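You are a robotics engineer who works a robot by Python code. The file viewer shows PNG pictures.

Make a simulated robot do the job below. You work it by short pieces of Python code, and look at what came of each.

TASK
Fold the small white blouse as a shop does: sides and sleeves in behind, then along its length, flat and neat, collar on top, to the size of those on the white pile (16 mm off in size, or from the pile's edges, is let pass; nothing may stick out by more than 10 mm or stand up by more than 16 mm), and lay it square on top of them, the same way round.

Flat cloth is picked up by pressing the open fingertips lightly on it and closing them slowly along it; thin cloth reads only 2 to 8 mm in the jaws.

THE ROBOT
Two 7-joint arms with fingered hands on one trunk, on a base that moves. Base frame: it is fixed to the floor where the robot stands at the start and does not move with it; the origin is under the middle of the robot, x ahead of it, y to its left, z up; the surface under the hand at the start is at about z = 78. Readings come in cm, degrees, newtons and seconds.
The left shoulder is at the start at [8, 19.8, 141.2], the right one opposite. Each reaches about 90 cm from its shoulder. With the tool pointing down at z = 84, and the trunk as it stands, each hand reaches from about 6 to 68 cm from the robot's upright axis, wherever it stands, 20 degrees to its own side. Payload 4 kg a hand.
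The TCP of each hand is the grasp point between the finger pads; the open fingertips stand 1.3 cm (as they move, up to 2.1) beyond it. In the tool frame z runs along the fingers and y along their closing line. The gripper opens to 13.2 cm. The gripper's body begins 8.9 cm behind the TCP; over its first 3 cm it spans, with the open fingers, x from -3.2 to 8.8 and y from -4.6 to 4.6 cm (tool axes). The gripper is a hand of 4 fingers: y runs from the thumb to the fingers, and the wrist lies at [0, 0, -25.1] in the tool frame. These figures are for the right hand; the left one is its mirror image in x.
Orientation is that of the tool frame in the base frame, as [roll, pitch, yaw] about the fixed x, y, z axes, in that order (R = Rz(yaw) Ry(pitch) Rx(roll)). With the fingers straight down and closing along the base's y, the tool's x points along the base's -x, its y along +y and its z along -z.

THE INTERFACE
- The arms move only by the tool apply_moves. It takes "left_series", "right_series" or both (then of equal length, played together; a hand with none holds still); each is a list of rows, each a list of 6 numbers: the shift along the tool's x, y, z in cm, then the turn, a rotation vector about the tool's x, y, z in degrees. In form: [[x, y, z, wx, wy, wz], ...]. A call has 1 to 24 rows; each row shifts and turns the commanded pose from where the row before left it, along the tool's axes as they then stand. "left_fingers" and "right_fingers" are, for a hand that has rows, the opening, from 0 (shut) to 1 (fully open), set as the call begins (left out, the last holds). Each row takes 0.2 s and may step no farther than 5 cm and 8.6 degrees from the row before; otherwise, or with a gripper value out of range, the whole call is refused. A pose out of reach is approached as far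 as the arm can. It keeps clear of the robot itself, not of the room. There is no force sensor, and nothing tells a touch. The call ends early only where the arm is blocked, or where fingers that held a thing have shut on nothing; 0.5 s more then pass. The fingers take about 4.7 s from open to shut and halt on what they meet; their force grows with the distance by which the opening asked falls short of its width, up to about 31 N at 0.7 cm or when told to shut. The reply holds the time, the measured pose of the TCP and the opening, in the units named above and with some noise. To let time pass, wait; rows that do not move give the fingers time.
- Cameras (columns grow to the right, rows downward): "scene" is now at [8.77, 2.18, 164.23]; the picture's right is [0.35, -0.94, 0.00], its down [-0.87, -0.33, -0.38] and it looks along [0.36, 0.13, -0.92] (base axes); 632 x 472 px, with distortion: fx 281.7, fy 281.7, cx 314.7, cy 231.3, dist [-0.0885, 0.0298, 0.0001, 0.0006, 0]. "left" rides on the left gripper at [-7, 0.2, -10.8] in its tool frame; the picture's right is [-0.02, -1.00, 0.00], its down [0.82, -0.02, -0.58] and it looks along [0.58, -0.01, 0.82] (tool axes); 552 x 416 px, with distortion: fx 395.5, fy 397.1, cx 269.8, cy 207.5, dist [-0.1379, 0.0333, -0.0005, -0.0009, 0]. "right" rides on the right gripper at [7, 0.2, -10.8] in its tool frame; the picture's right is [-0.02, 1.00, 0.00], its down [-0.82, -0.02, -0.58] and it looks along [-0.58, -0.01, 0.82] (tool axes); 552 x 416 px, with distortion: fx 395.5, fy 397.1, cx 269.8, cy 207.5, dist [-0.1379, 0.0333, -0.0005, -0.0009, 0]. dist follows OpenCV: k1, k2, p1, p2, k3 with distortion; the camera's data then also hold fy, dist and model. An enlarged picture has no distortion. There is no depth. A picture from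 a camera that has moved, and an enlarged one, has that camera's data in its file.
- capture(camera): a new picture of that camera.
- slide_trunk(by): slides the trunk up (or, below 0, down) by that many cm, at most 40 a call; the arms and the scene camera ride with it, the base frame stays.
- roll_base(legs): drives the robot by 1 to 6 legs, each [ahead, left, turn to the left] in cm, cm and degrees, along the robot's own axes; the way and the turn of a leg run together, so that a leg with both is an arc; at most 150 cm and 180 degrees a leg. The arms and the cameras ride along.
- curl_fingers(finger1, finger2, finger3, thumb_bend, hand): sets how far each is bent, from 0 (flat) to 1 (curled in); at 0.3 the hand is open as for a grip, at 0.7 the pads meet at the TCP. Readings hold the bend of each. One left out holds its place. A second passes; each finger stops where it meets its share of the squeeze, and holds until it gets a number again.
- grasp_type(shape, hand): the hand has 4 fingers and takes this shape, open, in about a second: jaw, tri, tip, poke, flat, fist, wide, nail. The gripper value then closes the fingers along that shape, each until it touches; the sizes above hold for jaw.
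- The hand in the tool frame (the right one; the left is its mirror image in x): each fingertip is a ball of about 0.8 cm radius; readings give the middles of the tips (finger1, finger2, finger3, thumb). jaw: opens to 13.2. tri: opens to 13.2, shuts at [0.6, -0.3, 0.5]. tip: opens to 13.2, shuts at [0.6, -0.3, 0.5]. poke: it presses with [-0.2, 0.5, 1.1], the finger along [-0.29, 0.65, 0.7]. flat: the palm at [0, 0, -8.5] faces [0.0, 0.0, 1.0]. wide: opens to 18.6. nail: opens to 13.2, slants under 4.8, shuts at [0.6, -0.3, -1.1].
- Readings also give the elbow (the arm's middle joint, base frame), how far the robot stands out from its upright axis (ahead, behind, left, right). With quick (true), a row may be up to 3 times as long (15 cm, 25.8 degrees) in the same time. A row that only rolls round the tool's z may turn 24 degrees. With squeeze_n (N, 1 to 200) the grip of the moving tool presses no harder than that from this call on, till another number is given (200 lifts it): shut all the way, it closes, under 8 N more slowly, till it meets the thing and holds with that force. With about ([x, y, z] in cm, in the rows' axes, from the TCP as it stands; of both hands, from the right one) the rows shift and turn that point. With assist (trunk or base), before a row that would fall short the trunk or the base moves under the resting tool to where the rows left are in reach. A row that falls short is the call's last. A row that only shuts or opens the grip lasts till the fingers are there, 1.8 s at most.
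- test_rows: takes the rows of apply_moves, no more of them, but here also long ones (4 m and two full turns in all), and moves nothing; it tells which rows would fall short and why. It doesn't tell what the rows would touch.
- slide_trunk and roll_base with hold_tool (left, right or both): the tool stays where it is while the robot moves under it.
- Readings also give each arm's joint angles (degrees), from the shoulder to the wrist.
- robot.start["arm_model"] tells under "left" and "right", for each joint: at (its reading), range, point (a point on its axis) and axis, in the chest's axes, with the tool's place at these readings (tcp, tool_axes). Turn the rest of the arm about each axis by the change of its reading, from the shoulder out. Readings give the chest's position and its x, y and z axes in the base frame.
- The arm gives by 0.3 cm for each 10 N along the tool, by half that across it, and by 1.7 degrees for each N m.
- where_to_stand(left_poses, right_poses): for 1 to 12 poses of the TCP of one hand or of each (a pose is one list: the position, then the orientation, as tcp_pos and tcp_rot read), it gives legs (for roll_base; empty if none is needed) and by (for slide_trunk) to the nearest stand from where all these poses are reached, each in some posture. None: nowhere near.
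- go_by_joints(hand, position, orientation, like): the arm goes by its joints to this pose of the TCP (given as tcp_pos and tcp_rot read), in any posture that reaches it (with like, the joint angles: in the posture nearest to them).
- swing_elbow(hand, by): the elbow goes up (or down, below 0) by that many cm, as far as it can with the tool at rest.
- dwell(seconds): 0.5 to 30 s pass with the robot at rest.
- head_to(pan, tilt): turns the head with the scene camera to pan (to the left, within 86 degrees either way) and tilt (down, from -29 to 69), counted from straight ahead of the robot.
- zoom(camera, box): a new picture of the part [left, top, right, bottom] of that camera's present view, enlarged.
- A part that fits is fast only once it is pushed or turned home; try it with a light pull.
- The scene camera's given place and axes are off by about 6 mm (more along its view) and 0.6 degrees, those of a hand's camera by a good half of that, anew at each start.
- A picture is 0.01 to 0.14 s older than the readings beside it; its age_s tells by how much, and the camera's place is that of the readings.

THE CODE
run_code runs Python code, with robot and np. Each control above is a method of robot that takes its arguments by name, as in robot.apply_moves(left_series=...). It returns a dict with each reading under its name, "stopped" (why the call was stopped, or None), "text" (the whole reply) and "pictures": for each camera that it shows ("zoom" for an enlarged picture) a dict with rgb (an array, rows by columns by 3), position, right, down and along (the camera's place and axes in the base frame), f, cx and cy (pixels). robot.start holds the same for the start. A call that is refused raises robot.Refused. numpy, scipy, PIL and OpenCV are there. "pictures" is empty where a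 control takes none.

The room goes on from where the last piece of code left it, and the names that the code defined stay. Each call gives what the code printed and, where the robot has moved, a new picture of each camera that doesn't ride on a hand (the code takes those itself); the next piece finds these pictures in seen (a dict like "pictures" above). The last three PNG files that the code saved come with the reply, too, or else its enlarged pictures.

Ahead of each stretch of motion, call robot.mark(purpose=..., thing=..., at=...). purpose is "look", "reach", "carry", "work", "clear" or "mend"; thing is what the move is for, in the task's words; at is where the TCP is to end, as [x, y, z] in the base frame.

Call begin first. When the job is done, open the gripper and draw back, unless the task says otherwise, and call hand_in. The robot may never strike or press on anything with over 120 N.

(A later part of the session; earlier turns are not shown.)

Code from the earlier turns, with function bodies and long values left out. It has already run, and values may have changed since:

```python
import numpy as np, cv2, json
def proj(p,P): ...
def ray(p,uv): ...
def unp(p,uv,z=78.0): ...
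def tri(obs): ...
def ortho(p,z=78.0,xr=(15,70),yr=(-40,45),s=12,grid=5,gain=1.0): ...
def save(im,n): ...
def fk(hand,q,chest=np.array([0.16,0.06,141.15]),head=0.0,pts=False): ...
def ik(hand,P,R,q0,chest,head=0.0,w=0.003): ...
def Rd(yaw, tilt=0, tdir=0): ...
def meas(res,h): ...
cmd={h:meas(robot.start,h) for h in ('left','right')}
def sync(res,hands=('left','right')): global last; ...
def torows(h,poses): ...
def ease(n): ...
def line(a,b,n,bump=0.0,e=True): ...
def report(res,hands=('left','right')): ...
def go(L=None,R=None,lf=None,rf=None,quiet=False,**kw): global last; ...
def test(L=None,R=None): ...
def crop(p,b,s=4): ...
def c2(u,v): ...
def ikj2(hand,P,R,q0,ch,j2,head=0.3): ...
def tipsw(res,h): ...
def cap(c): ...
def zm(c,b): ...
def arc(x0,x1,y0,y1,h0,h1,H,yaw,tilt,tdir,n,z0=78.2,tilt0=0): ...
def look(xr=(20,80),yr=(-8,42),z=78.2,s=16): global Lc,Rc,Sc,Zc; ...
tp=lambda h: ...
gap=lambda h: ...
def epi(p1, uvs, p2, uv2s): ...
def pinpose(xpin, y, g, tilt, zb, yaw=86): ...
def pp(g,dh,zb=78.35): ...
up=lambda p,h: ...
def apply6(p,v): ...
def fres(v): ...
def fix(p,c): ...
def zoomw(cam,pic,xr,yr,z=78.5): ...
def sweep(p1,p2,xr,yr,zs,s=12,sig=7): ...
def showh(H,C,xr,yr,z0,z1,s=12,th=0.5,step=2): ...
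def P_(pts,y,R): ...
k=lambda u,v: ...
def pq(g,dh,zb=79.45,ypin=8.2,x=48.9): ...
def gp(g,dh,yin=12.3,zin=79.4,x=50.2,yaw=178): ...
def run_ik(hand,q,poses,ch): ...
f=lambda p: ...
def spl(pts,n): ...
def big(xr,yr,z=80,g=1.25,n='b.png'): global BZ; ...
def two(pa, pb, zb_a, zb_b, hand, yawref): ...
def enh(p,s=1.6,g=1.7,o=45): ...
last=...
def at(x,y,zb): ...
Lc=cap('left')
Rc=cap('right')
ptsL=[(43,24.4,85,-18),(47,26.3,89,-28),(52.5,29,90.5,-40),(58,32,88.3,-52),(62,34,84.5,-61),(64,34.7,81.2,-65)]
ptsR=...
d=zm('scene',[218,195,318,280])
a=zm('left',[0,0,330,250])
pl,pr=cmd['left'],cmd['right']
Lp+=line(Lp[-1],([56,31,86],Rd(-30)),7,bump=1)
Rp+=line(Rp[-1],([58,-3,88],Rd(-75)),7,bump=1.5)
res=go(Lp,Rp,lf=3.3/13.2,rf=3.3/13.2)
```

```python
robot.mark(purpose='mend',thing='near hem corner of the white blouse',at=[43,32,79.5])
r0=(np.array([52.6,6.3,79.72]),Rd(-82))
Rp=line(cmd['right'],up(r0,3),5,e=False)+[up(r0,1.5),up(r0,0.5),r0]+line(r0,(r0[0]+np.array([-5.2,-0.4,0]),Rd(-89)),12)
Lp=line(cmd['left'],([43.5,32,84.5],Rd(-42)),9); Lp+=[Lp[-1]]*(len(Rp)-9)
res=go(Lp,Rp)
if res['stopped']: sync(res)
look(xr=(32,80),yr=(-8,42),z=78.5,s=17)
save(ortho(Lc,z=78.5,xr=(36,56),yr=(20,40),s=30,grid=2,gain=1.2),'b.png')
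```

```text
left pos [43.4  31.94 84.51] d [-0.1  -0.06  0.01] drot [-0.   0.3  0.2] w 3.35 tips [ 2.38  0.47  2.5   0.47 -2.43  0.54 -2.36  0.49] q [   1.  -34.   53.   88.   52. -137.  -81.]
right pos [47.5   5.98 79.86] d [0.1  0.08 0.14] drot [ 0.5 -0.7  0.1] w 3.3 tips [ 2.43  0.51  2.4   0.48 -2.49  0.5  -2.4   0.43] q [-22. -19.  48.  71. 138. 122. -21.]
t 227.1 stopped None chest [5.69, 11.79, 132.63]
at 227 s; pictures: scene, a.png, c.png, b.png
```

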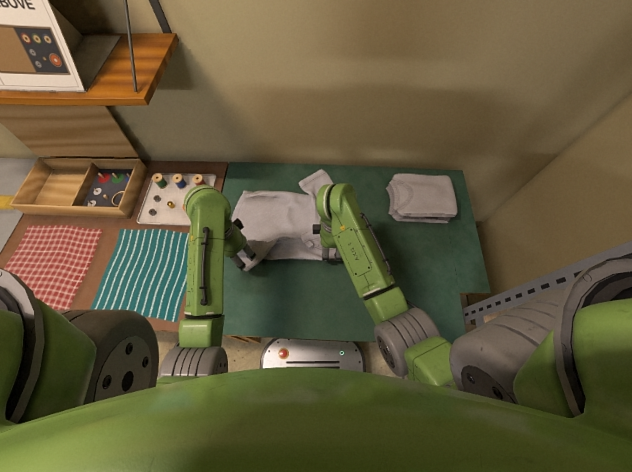

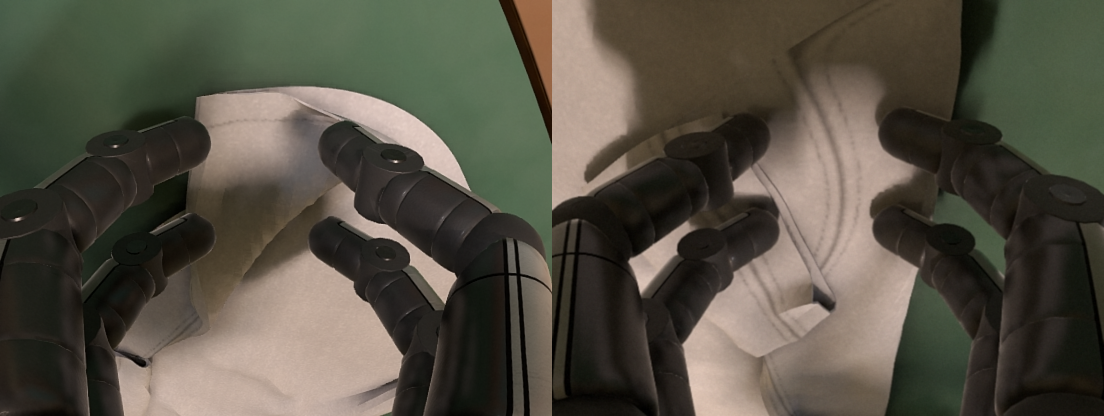

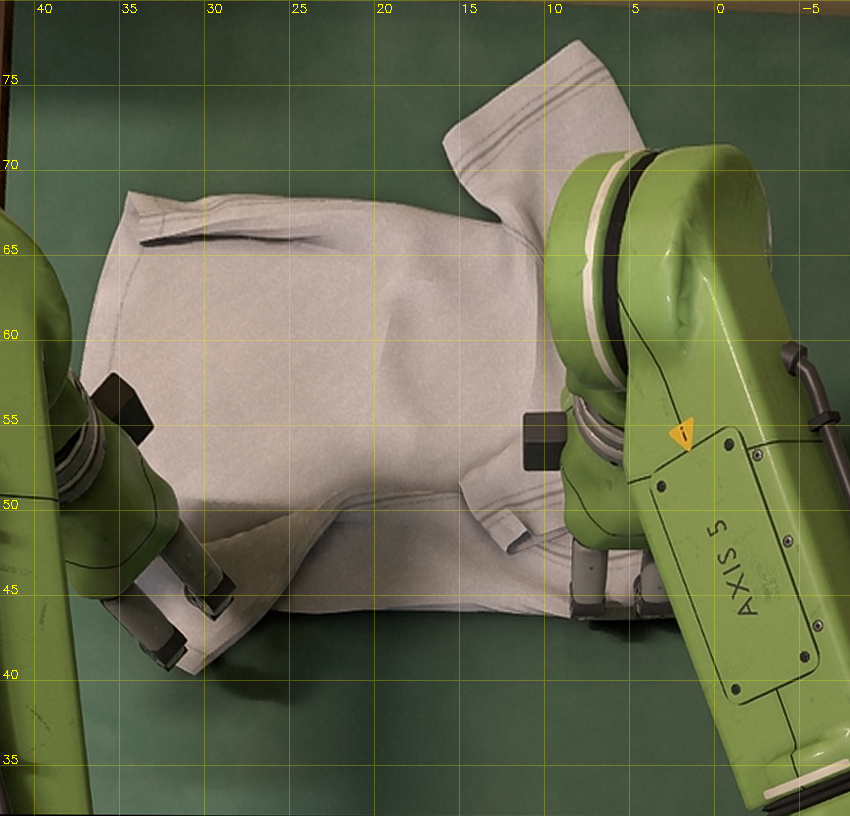

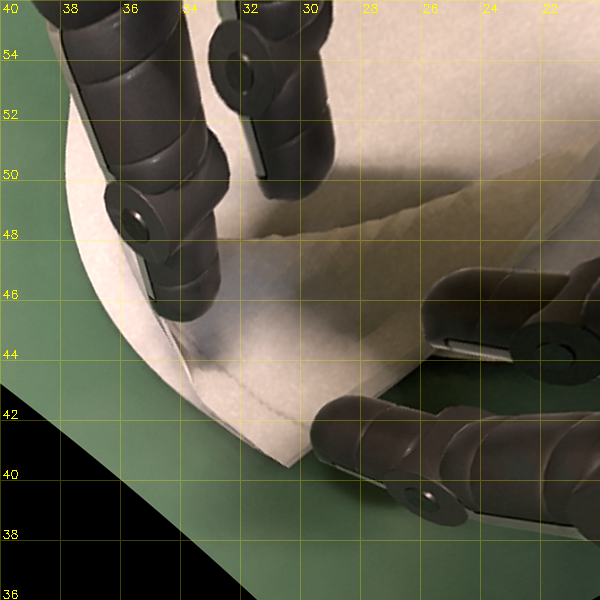

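```python
RL=Rd(-47,3,133); T=np.array([42.55,32.4,79.52]); nv=np.array([0.73,0.68,0])
Lp=line(cmd['left'],(T+[0,0,2.2],RL),3,e=False)+[(T+[0,0,h],RL) for h in (1.0,0.3,0)]
res=go(Lp,None); print(tipsw(res,'left'))
ims=[cap('left')['rgb']]
res=go([(T+nv*s_,RL) for s_ in (0.3,0.55,0.7,0.7,0.7,0.7)],None,lf=0); print(gap('left')); ims.append(cap('left')['rgb'])
pl=cmd['left']
res=go([(pl[0]+np.array(v),Rd(y_)) for v,y_ in (((-0.2,0.1,0.8),-49),((-0.6,0.5,2.3),-55),((-0.8,1.0,3.7),-62),((-0.4,1.4,4.8),-69))],None); print(gap('left')); ims.append(cap('left')['rgb'])
save(np.clip(np.hstack(ims)*1.2,0,255).astype('uint8'),'a.png')
save(ortho(zoomw('scene',cap('scene'),(32,80),(-8,42)),z=78.5,xr=(32,80),yr=(-8,42),s=17),'c.png')
```

```text
left pos [42.53 32.28 79.63] d [-0.02 -0.12  0.11] drot [-0.3  0.   0.1] w 3.35 tips [ 2.38  0.47  2.5   0.47 -2.43  0.54 -2.36  0.49] q [  -0.  -30.   44.   86.   44. -129.  -91.]
t 229.0 stopped None chest [5.65, 11.78, 132.64]
[[39.53 32.   79.26]
 [41.96 29.22 79.08]
 [45.51 32.65 78.99]
 [42.99 35.24 79.22]]
left pos [43.03 32.8  79.72] d [-0.03 -0.08  0.2 ] drot [-0.4  0.1  0. ] w 0.0 tips [ 0.85  0.64  1.02  0.58 -0.77  0.64 -0.5   0.58] q [   1.  -29.   44.   86.   44. -129.  -92.]
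t 230.7 stopped None chest [5.66, 11.78, 132.64]
(np.float64(1.35), np.float64(1.79))
left pos [42.6  34.17 84.36] d [-0.06 -0.11  0.04] drot [-0.3 -0.   0.2] w 0.0 tips [ 0.63  0.73  0.93  0.67 -0.6   0.5  -0.22  0.45] q [   6.  -33.   49.   92.   53. -138. -111.]
t 232.4 stopped None chest [5.7, 11.8, 132.64]
(np.float64(0.85), np.float64(1.53))
at 234 s; pictures: scene, a.png, c.png
```

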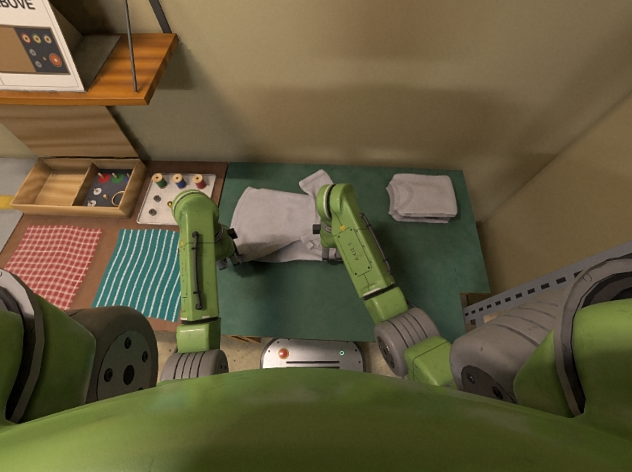

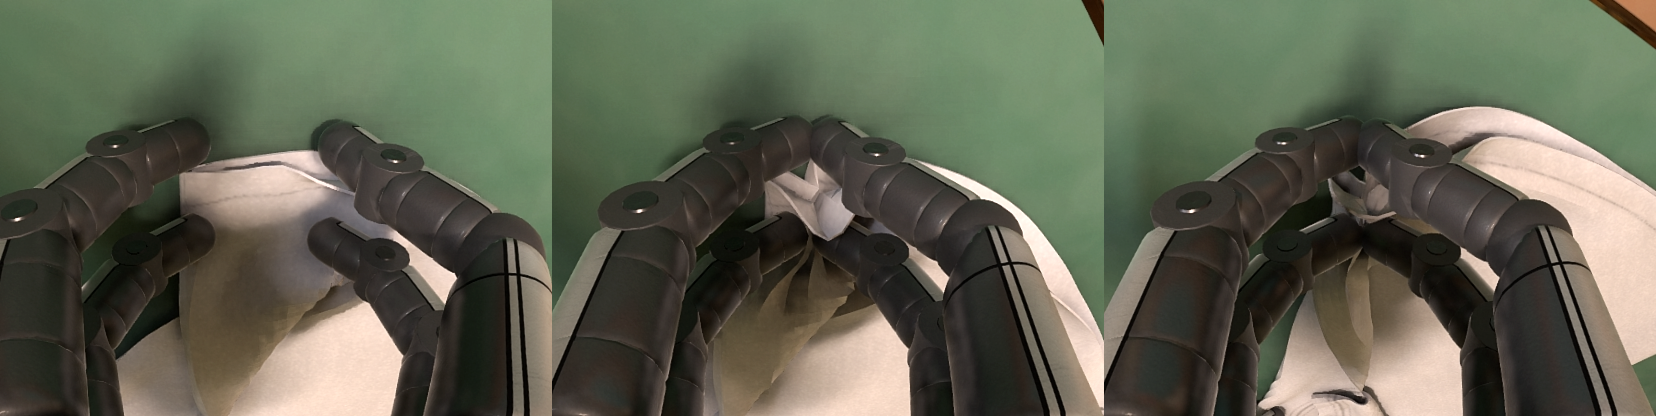

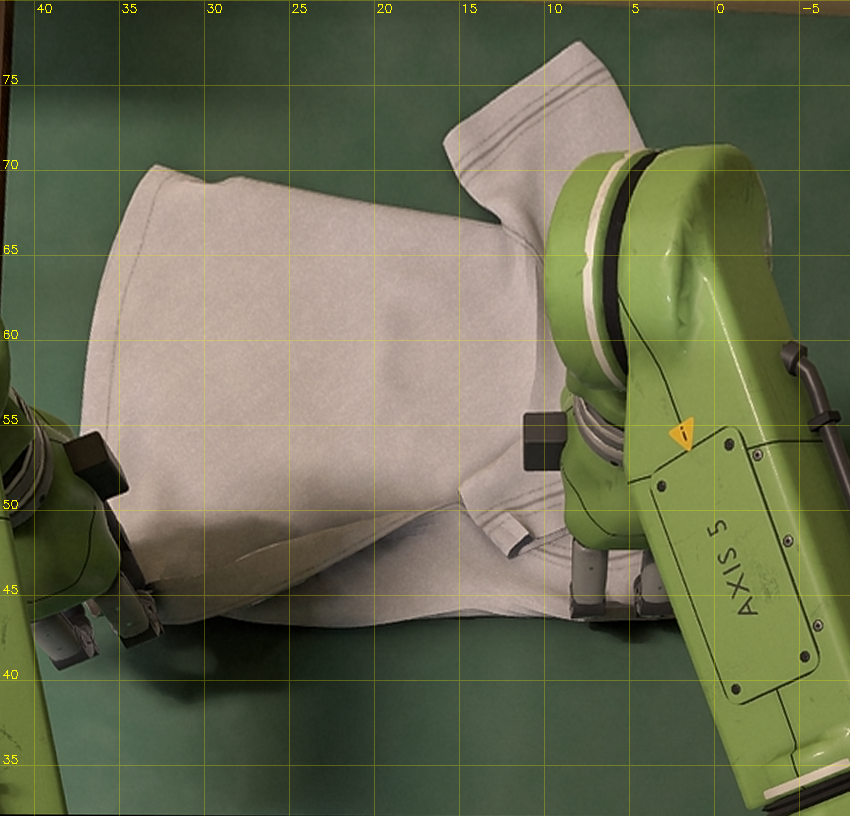

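```python
robot.mark(purpose='work',thing='fold the near side of the white blouse in at the hem',at=[51.3,34.1,80.8])
pts=[(42.66,34.28,84.32,-69,0),(44.3,34.5,84.8,-78,6),(46.5,34.5,84.5,-86,13),(48.8,34.3,83.4,-92,20),(50.5,34.1,82,-95,25),(51.4,34,80.8,-96,28)]
Lp=[(p[:3],Rd(p[3],p[4],174)) for p in spl(pts,10)]
res=go(Lp,None); print(gap('left'))
look(xr=(32,80),yr=(-8,42),z=78.7,s=17)
save(ortho(Lc,z=78.8,xr=(40,60),yr=(14,40),s=26,grid=2,gain=1.2),'b.png')
```

```text
left pos [51.35 33.9  80.77] d [-0.05 -0.1  -0.03] drot [-0.2  0.1  0.1] w 0.0 tips [ 0.63  0.73  0.93  0.67 -0.55  0.51 -0.22  0.45] q [   2.   14.   34.   40.   63. -156. -122.]
t 236.5 stopped None chest [5.82, 11.8, 132.64]
(np.float64(0.85), np.float64(1.48))
at 236 s; pictures: scene, a.png, c.png, b.png
```

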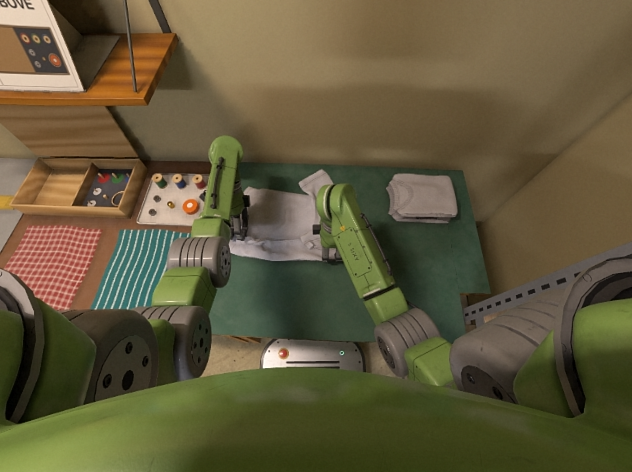

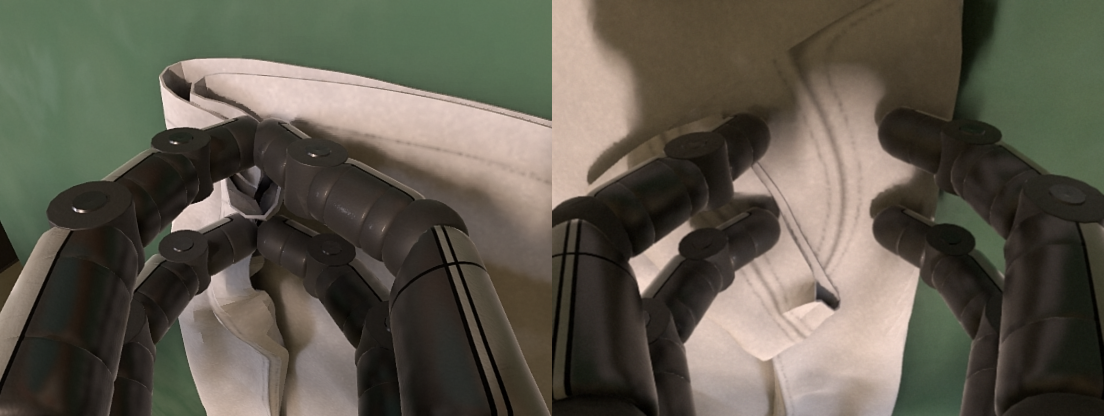

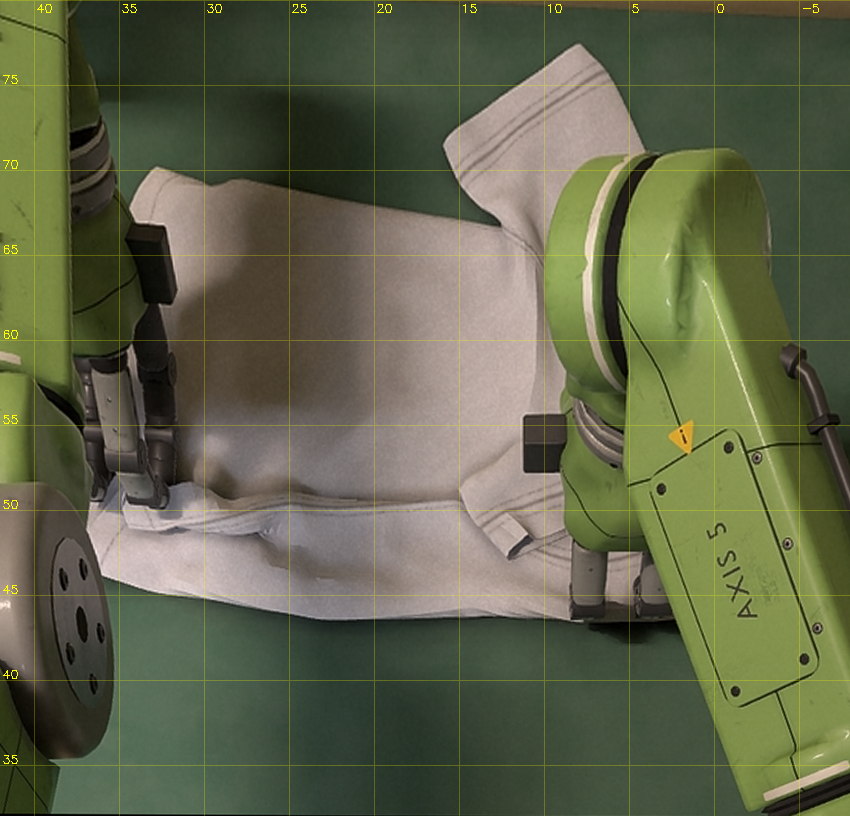

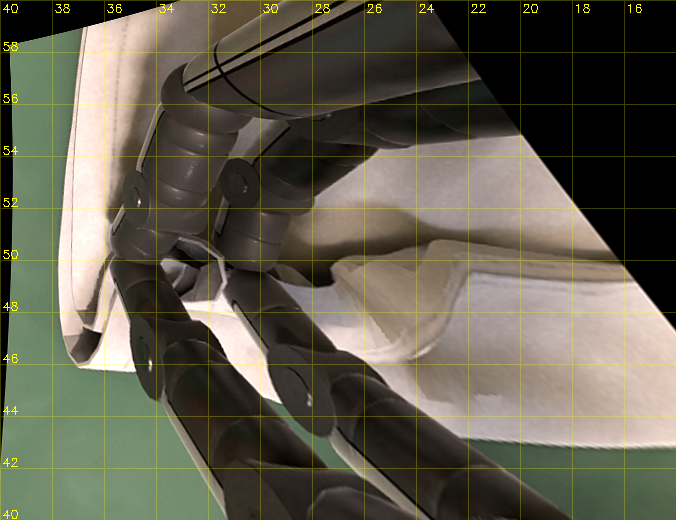

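```python
import inspect
print(cmd)
look((35,82),(-10,45),78.6,14)
```

```text
{'left': (array([51.4, 34. , 80.8]), array([[-0.1 , -0.88, -0.47],
       [-0.99,  0.09,  0.05],
       [-0.  ,  0.47, -0.88]])), 'right': (array([47.4 ,  5.9 , 79.72]), array([[ 0.02, -1.  ,  0.  ],
       [-1.  , -0.02, -0.  ],
       [ 0.  ,  0.  , -1.  ]]))}
at 236 s; pictures: a.png, c.png
```

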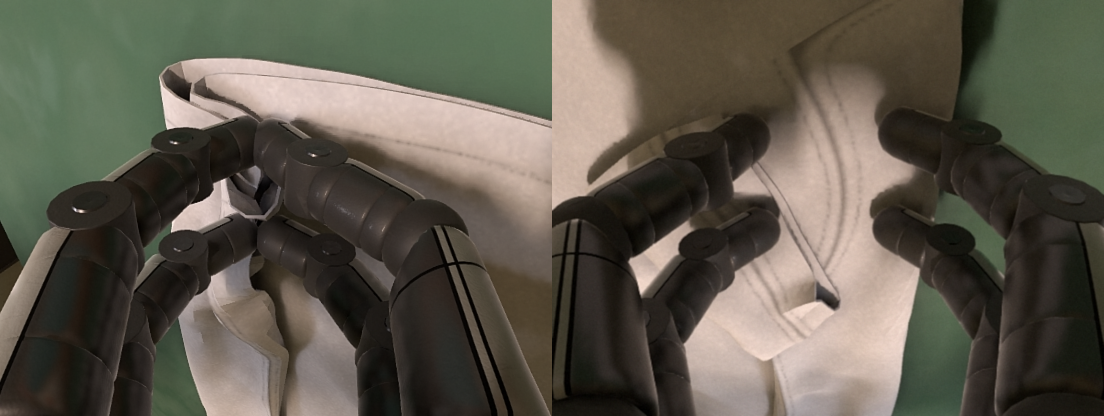

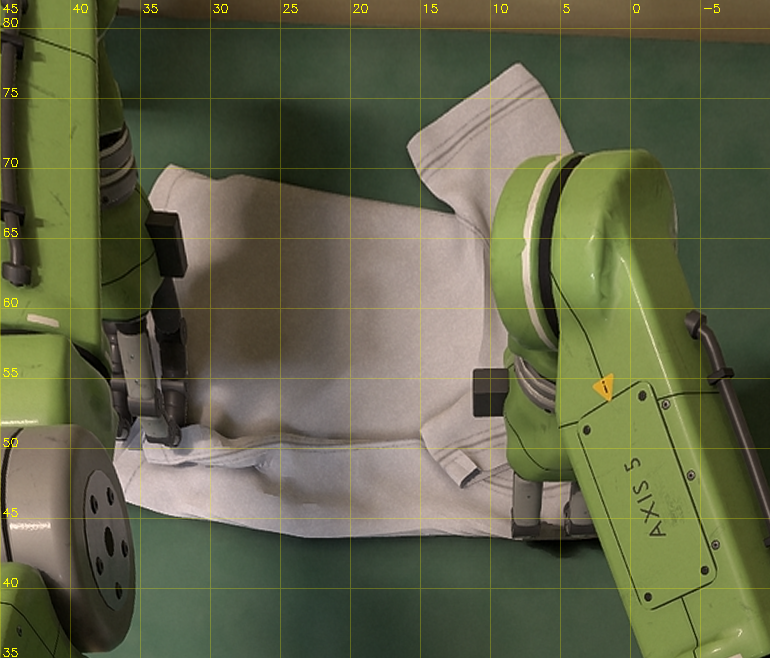

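```python
big((40,60),(5,40),z=79.5)
print(tipsw(last,'left').round(2), gap('left'))
print(last['text'])
```

```text
[[50.64 35.78 80.42]
 [50.03 32.21 80.62]
 [51.41 32.09 80.07]
 [51.52 35.76 80.26]] (np.float64(0.85), np.float64(1.48))
t: 236.5
left_tcp_pos: [51.35, 33.9, 80.77]
left_tcp_rot: [151.9, -0.2, -95.9]
left_grip_width: 0.0
left_shape: jaw
left_bend: [0.7, 0.7, 0.71, 0.7]
left_fingertips: [[-1.8, 0.63, 0.73], [1.82, 0.93, 0.67], [1.79, -0.55, 0.51], [-1.87, -0.22, 0.45]]
left_joint angles: [1.5, 14.2, 33.9, 39.7, 62.9, -155.5, -121.6]
left_elbow: [32.6, 32.0, 107.8]
right_tcp_pos: [47.5, 5.99, 79.88]
right_tcp_rot: [-179.4, 0.5, -88.9]
right_grip_width: 3.27
right_shape: jaw
right_bend: [0.6, 0.6, 0.6, 0.6]
right_fingertips: [[1.75, 2.31, 0.47], [-1.81, 2.4, 0.48], [-1.79, -2.4, 0.5], [1.8, -2.4, 0.43]]
right_joint angles: [-22.4, -19.5, 47.6, 71.2, 138.1, 122.0, -20.8]
right_elbow: [18.6, -5.9, 103.7]
left joints allow a turn about the tool's z of: [50.0, -310.0]
trunk travel left (down, up): [-73.2, 10.8]
robot x, y, heading: [5.53, 11.53, 0.1]
stands out: [64.0, 28.0, 31.0, 29.0]
chest position: [5.82, 11.8, 132.64]
chest axes: [[1.0, -0.0006, -0.002], [0.0006, 1.0, -0.0003], [0.002, 0.0003, 1.0]]
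head pan, tilt: [-0.1, 64.0]
at 236 s; pictures: b.png
```

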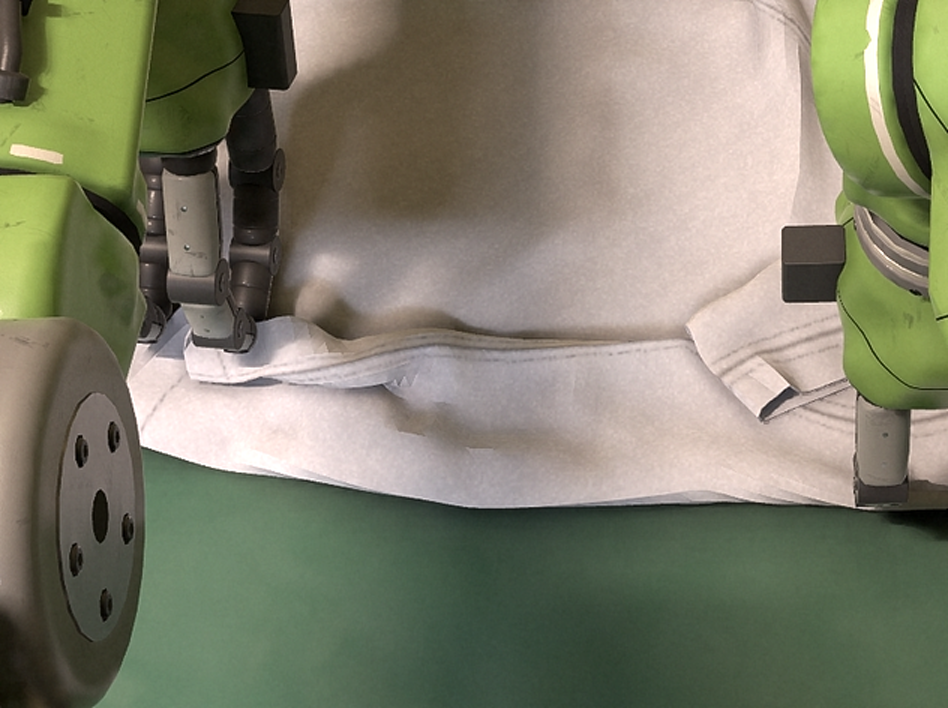

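```python
robot.mark(purpose="work",thing="near side of the white blouse",at=[56.0,33.5,82.5])
a=cmd['left']; b=(np.array([54.0,33.7,80.75]),Rd(-96,5,174)); c=(np.array([56.2,33.5,80.9]),Rd(-96,0,174)); d=(np.array([56.4,33.5,83.0]),Rd(-96,0,174))
L=line(a,b,7,e=False)+line(b,c,3,e=False)+line(c,d,2)
res=go(L=L,lf=3.0/13.2)
look((35,82),(-10,45),78.6,14)
big((40,60),(5,40),z=79.5)
```

```text
left pos [56.34 33.48 83.  ] d [-0.06 -0.02  0.  ] drot [0.1 0.2 0. ] w 3.01 tips [ 2.22  0.49  2.29  0.48 -2.22  0.52 -2.29  0.42] q [   3.    0.   34.   71.   48. -132. -140.]
t 239.2 stopped None chest [5.77, 11.79, 132.91]
at 239 s; pictures: scene, a.png, c.png, b.png
```

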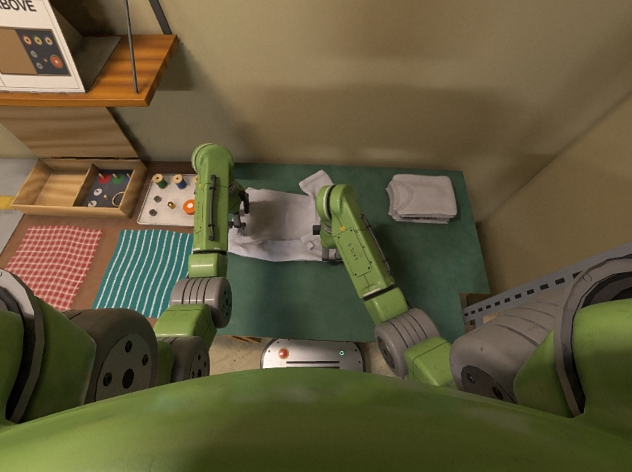

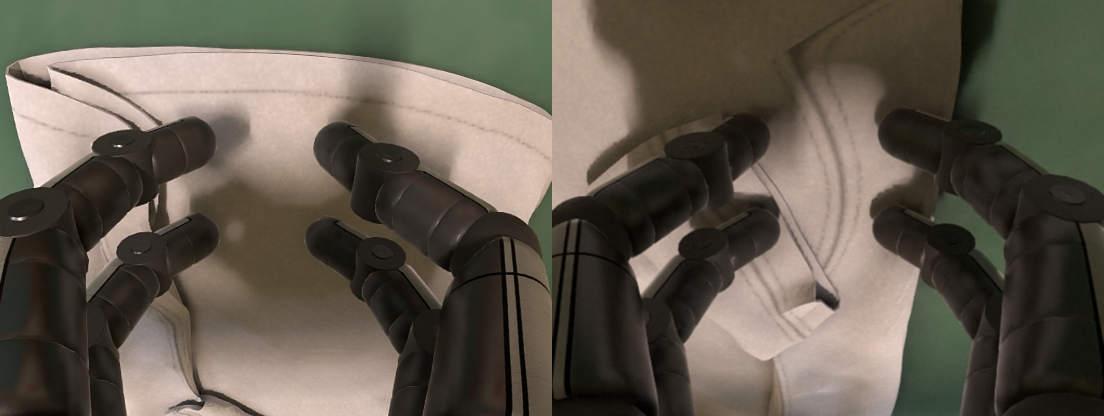

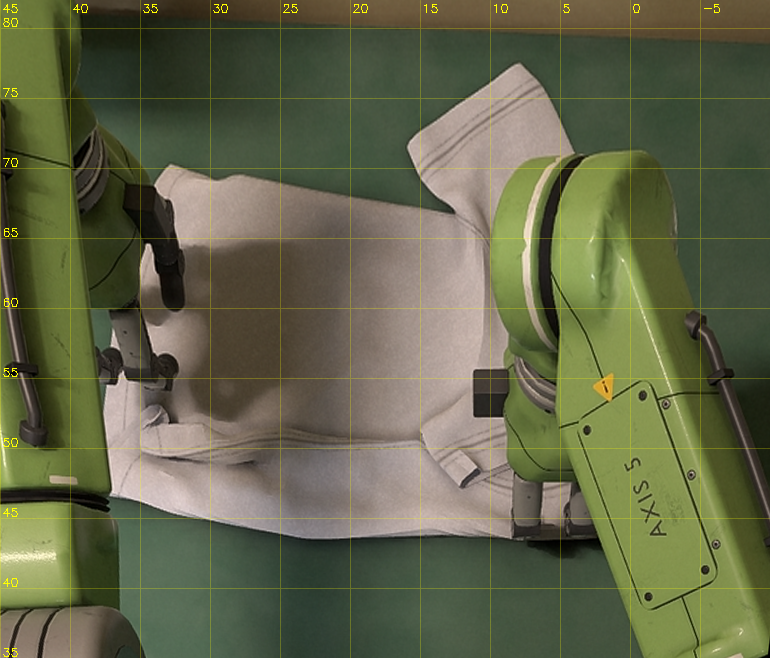

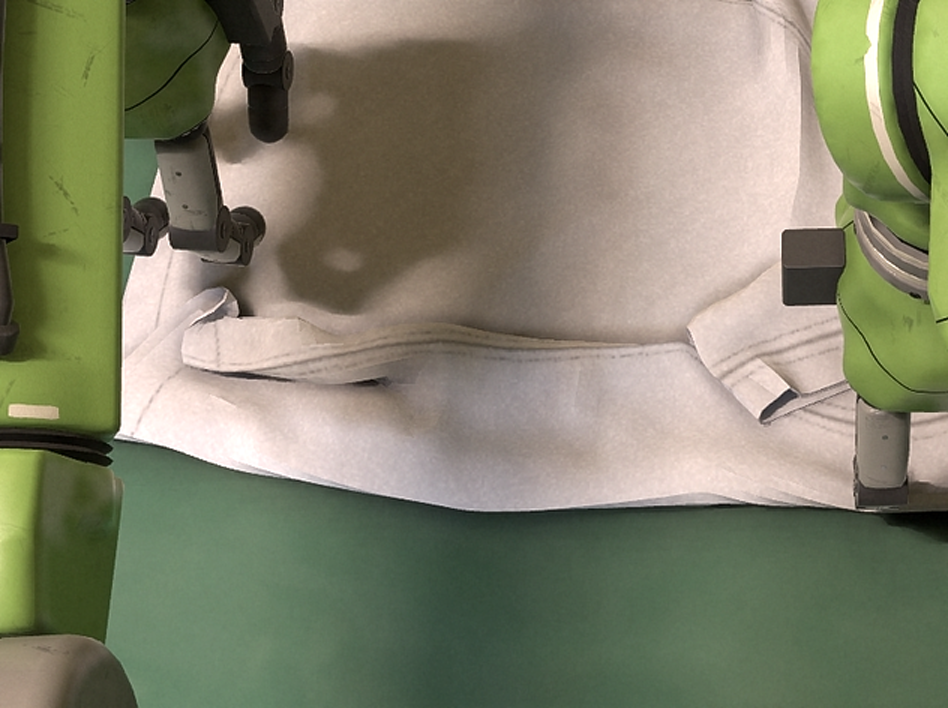

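```python
robot.mark(purpose="work",thing="turned-back edge of the blouse's near side",at=[54.2,30.5,82.5])
Rk=Rd(-96)
a=cmd['left']
pts=spl([a[0],[52,32,83.4],[48,31.1,82.6],[47.1,31.1,80.3]],8)
L=[(p,Rk) for p in pts]
L+= [(np.array([x,31.1-0.1*(x-47.1),z]),Rk) for x,z in [(47.1,80.25),(47.9,80.25),(48.8,80.3),(49.7,80.5),(50.6,80.85),(51.5,81.05),(52.4,80.95),(53.2,80.55),(53.7,80.1),(53.8,79.9),(53.8,80.6),(53.9,82.6)]]
res=go(L=L,lf=0.0)
look((35,82),(-10,45),78.6,14)
big((40,60),(5,40),z=79.5)
```

```text
left pos [53.78 30.41 82.61] d [-0.12 -0.01  0.01] drot [-0.3  0.   0.1] w 0.0 tips [ 0.29  0.47  0.49  0.48 -0.24  0.58 -0.62  0.35] q [  -1.   -7.   37.   74.   49. -132. -136.]
t 243.8 stopped None chest [5.74, 11.79, 132.91]
at 244 s; pictures: scene, a.png, c.png, b.png
```

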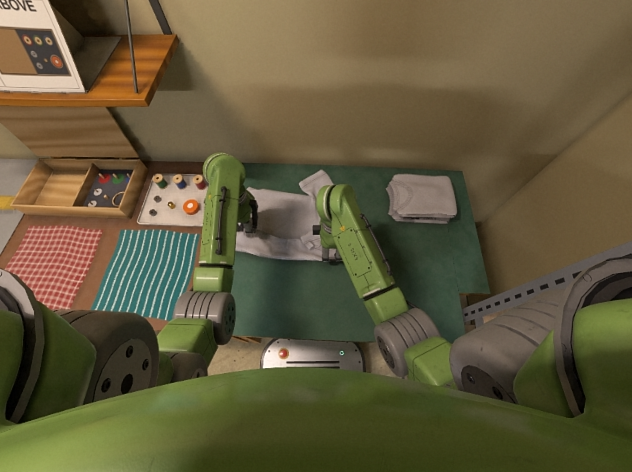

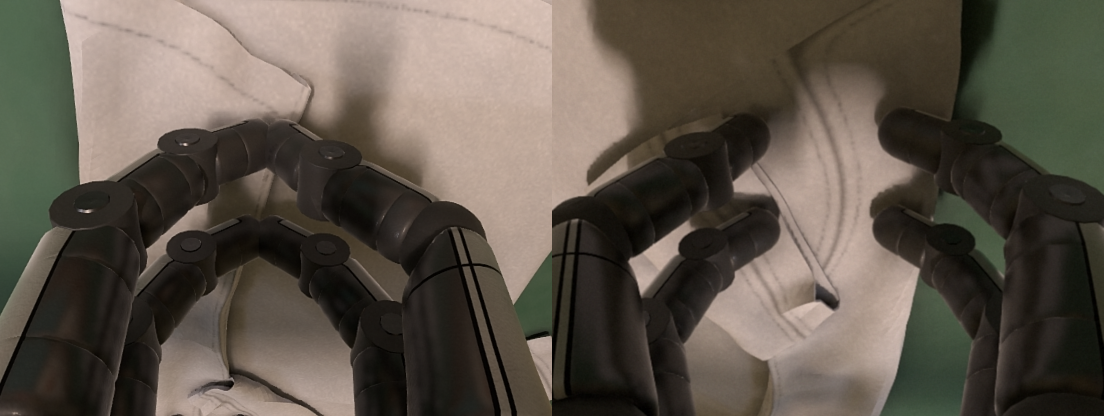

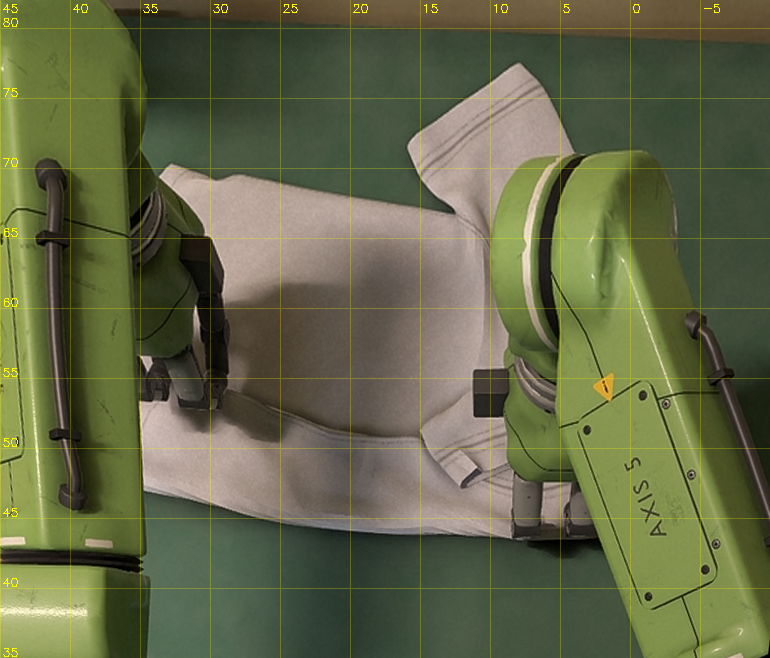

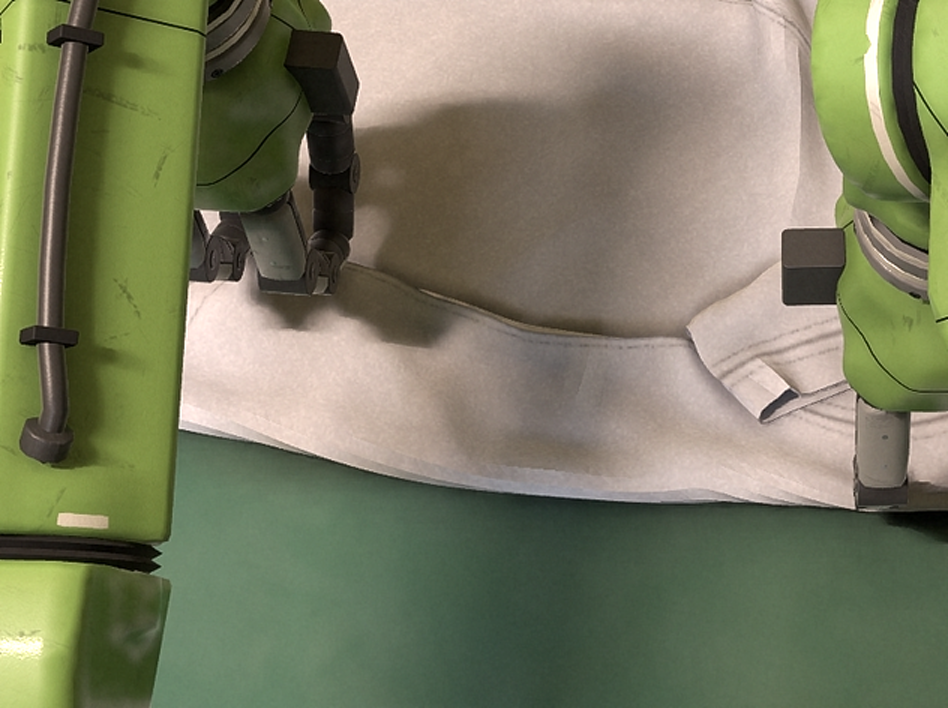

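```python
robot.mark(purpose="reach",thing="far side and sleeve of the white blouse",at=[66.6,30.5,84.0])
aL=cmd['left'];aR=cmd['right']
bL=(np.array([63.1,30.5,84.5]),Rd(-97)); bR=(np.array([66.2,7.0,85.0]),Rd(-96))
ptsR=spl([aR[0],aR[0]+[0.2,0,3.0],[53,6.2,85.3],bR[0]],11)
Rr=[(p,r[1]) for p,r in zip(ptsR,line(aR,bR,11))]
L=line(aL,bL,11,bump=0.6)
res=go(L=L,R=Rr,lf=3.3/13.2,rf=3.3/13.2)
res=robot.roll_base(legs=[[3.5,0,0]]); sync(res); print(res['stopped'],res['robot x, y, heading'] if 'robot x, y, heading' in res else '', cmd['left'][0],cmd['right'][0])
look((35,82),(-10,45),78.4,14)
save(np.hstack([ortho(Lc,78.3,(58,76),(22,40),30,1),ortho(Rc,78.3,(61,79),(-2,18),30,1)]),'b.png')
```

```text
left pos [63.01 30.51 84.45] d [-0.09  0.01 -0.05] drot [-0.3  0.   0. ] w 3.43 tips [ 2.43  0.51  2.54  0.52 -2.54  0.51 -2.48  0.55] q [  -1.   14.   30.   57.   45. -127. -141.]
right pos [66.21  6.98 84.9 ] d [ 0.01 -0.02 -0.1 ] drot [ 0.1  0.1 -0.2] w 3.31 tips [ 2.31  0.47  2.4   0.48 -2.51  0.52 -2.4   0.43] q [-16.  28.  28.  38. 142. 115. -16.]
t 246.5 stopped None chest [5.98, 11.81, 132.91]
None [9.18, 11.65, 0.2] [66.71 30.49 84.34] [69.89  6.99 84.79]
at 248 s; pictures: scene, a.png, c.png, b.png
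```

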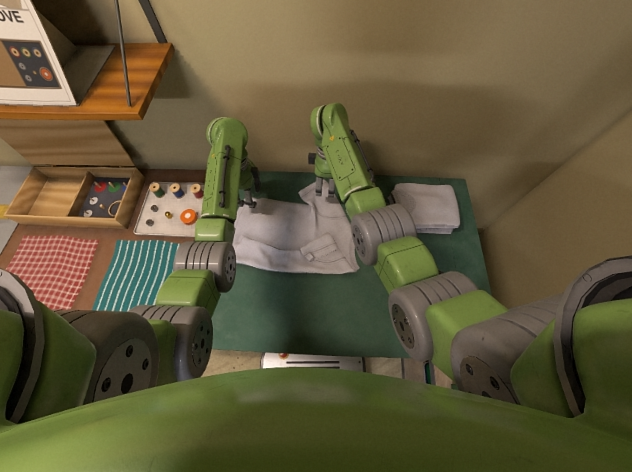

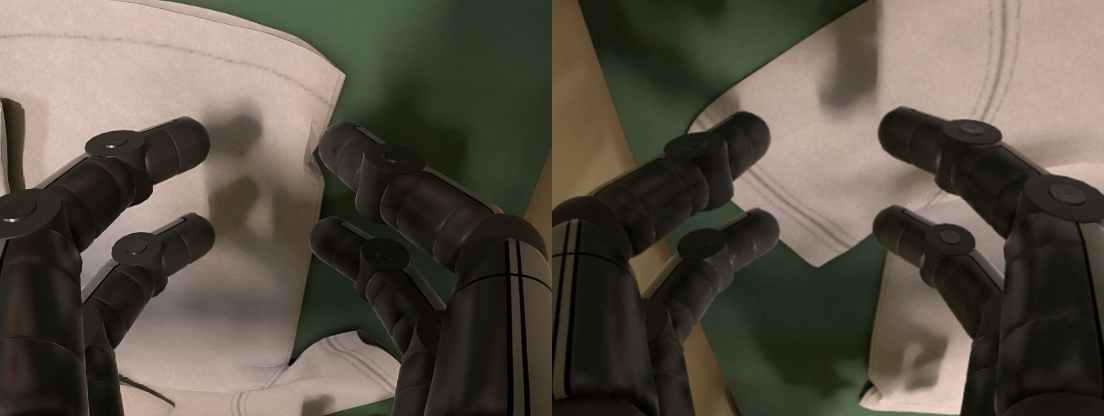

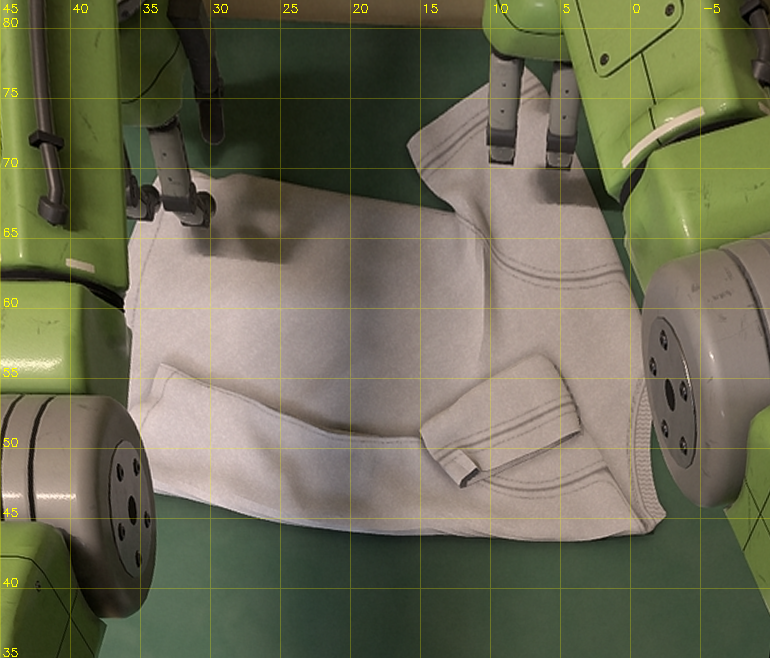

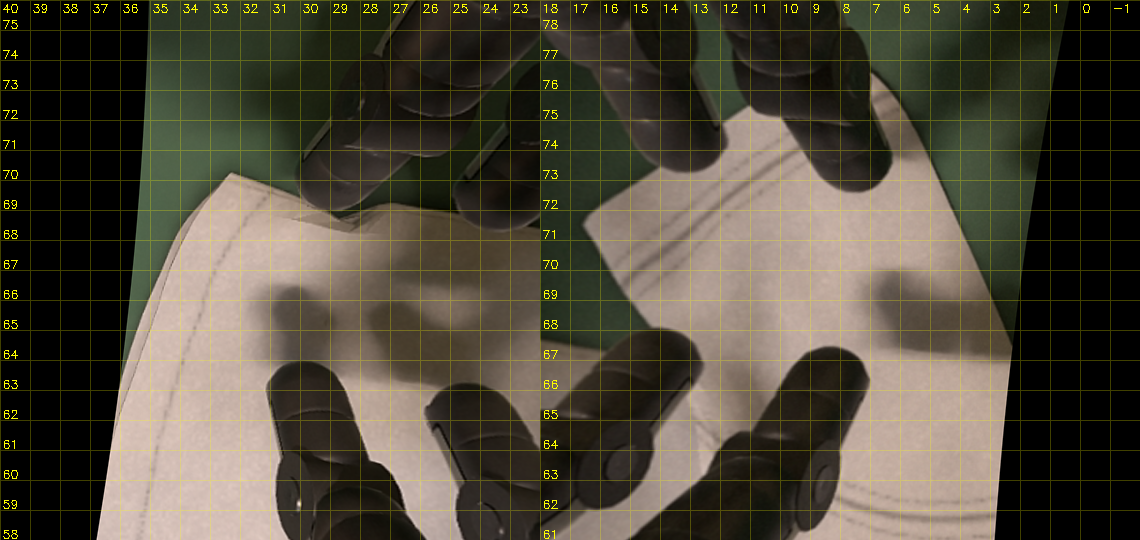

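```python
robot.mark(purpose="reach",thing="far hem corner and sleeve of the white blouse",at=[65.0,30.5,79.4])
RL=Rd(-101);RR=Rd(-96)
pL=np.array([66.35,30.3,79.42]);pR=np.array([69.9,7.6,79.42])
L=line(cmd['left'],(pL+[0,0,0.8],RL),4)+[(pL+[0,0,0.3],RL),(pL,RL),(pL,RL)]
R=line(cmd['right'],(pR+[0,0,0.8],RR),4)+[(pR+[0,0,0.3],RR),(pR,RR),(pR,RR)]
res=go(L=L,R=R)
look((35,82),(-10,45),78.4,14)
print(tipsw(res,'left').round(2));print(tipsw(res,'right').round(2))
```

```text
left pos [66.19 30.34 79.61] d [-0.16  0.04  0.19] drot [-0.1 -0.3 -0.1] w 3.42 tips [ 2.43  0.51  2.54  0.52 -2.54  0.51 -2.48  0.55] q [  -1.   16.   23.   56.   39. -117. -150.]
right pos [69.71  7.59 79.59] d [-0.19 -0.01  0.17] drot [ 0.1  0.1 -0.2] w 3.31 tips [ 2.31  0.47  2.4   0.48 -2.51  0.52 -2.4   0.43] q [-16.  33.  18.  35. 148. 104. -10.]
t 249.8 stopped None chest [9.35, 11.8, 132.26]
[[64.16 32.62 79.09]
 [63.36 29.07 79.08]
 [68.35 28.12 79.11]
 [69.   31.75 79.07]]
[[67.22  6.1  79.12]
 [67.52  9.65 79.12]
 [72.41  9.18 79.07]
 [71.9   5.54 79.15]]
at 250 s; pictures: scene, a.png, c.png
```

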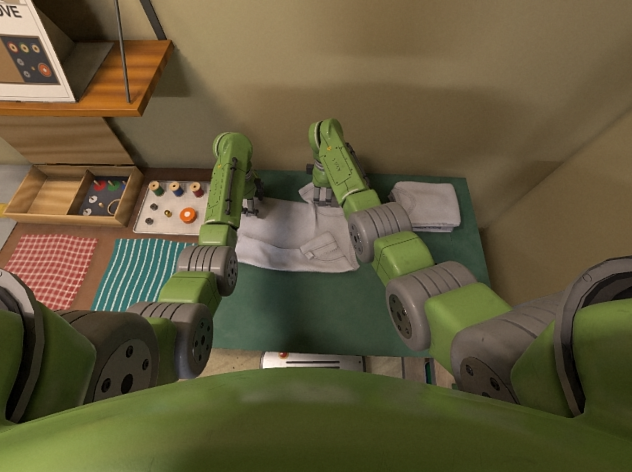

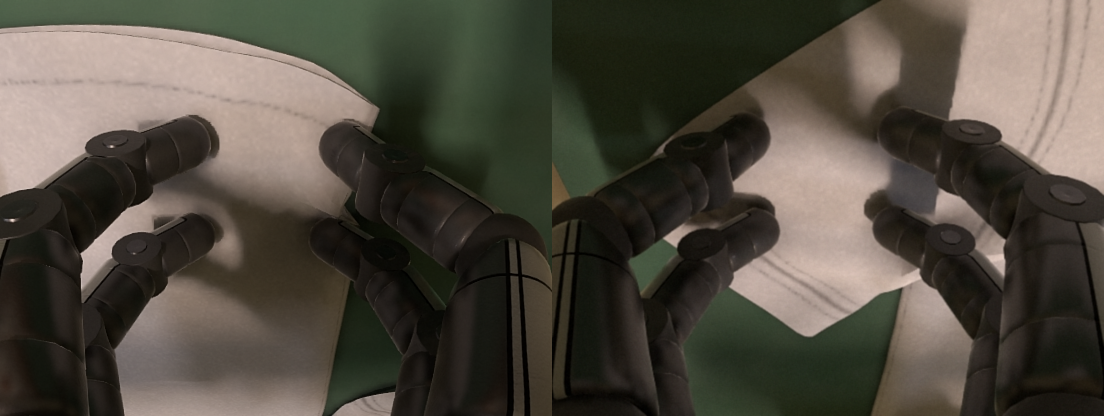

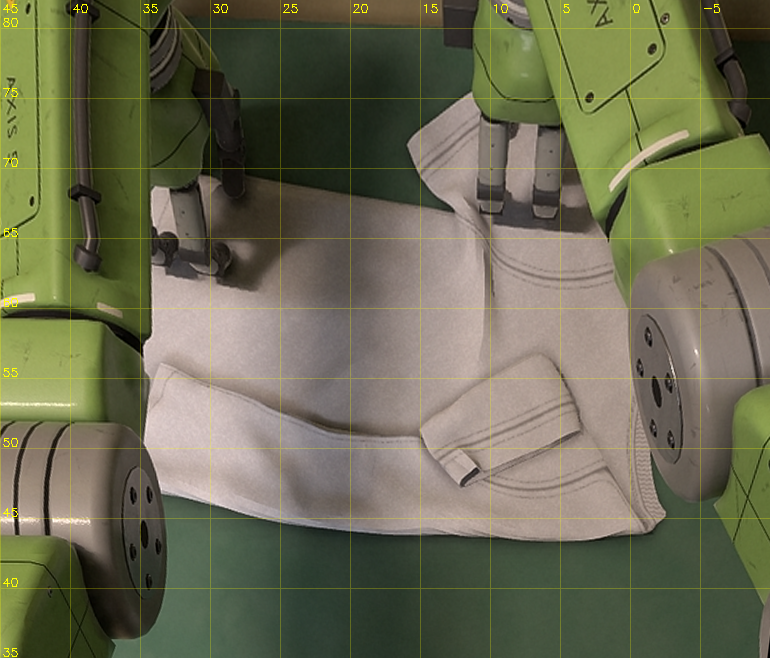

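```python
sh=[0.65,1.05,1.3,1.35,1.35,1.35,1.35,1.35]
L=[(pL+RL[:,1]*s,RL) for s in sh]; R=[(pR+RR[:,1]*s,RR) for s in sh]
print(RL[:,1],RR[:,1])
res=go(L=L,R=R,lf=0,rf=0)
print(gap('left'),gap('right'))
look((35,82),(-10,45),78.4,14)
```

```text
[-0.98  0.19  0.  ] [-0.99  0.1   0.  ]
left pos [64.88 30.56 79.84] d [-0.14  0.    0.42] drot [-0.1 -0.4 -0.1] w 0.0 tips [ 0.65  0.75  0.82  0.67 -0.64  0.71 -0.8   0.62] q [  -1.   13.   25.   59.   40. -119. -150.]
right pos [68.37  7.73 79.74] d [-0.19 -0.01  0.32] drot [ 0.3 -0.  -0.1] w 0.0 tips [ 0.95  0.62  0.43  0.69 -1.01  0.7  -0.76  0.6 ] q [-17.  28.  22.  38. 146. 107. -11.]
t 251.9 stopped None chest [9.21, 11.77, 132.26]
(np.float64(1.4500000000000002), np.float64(1.46)) (np.float64(1.71), np.float64(1.44))
at 254 s; pictures: scene, a.png, c.png
```

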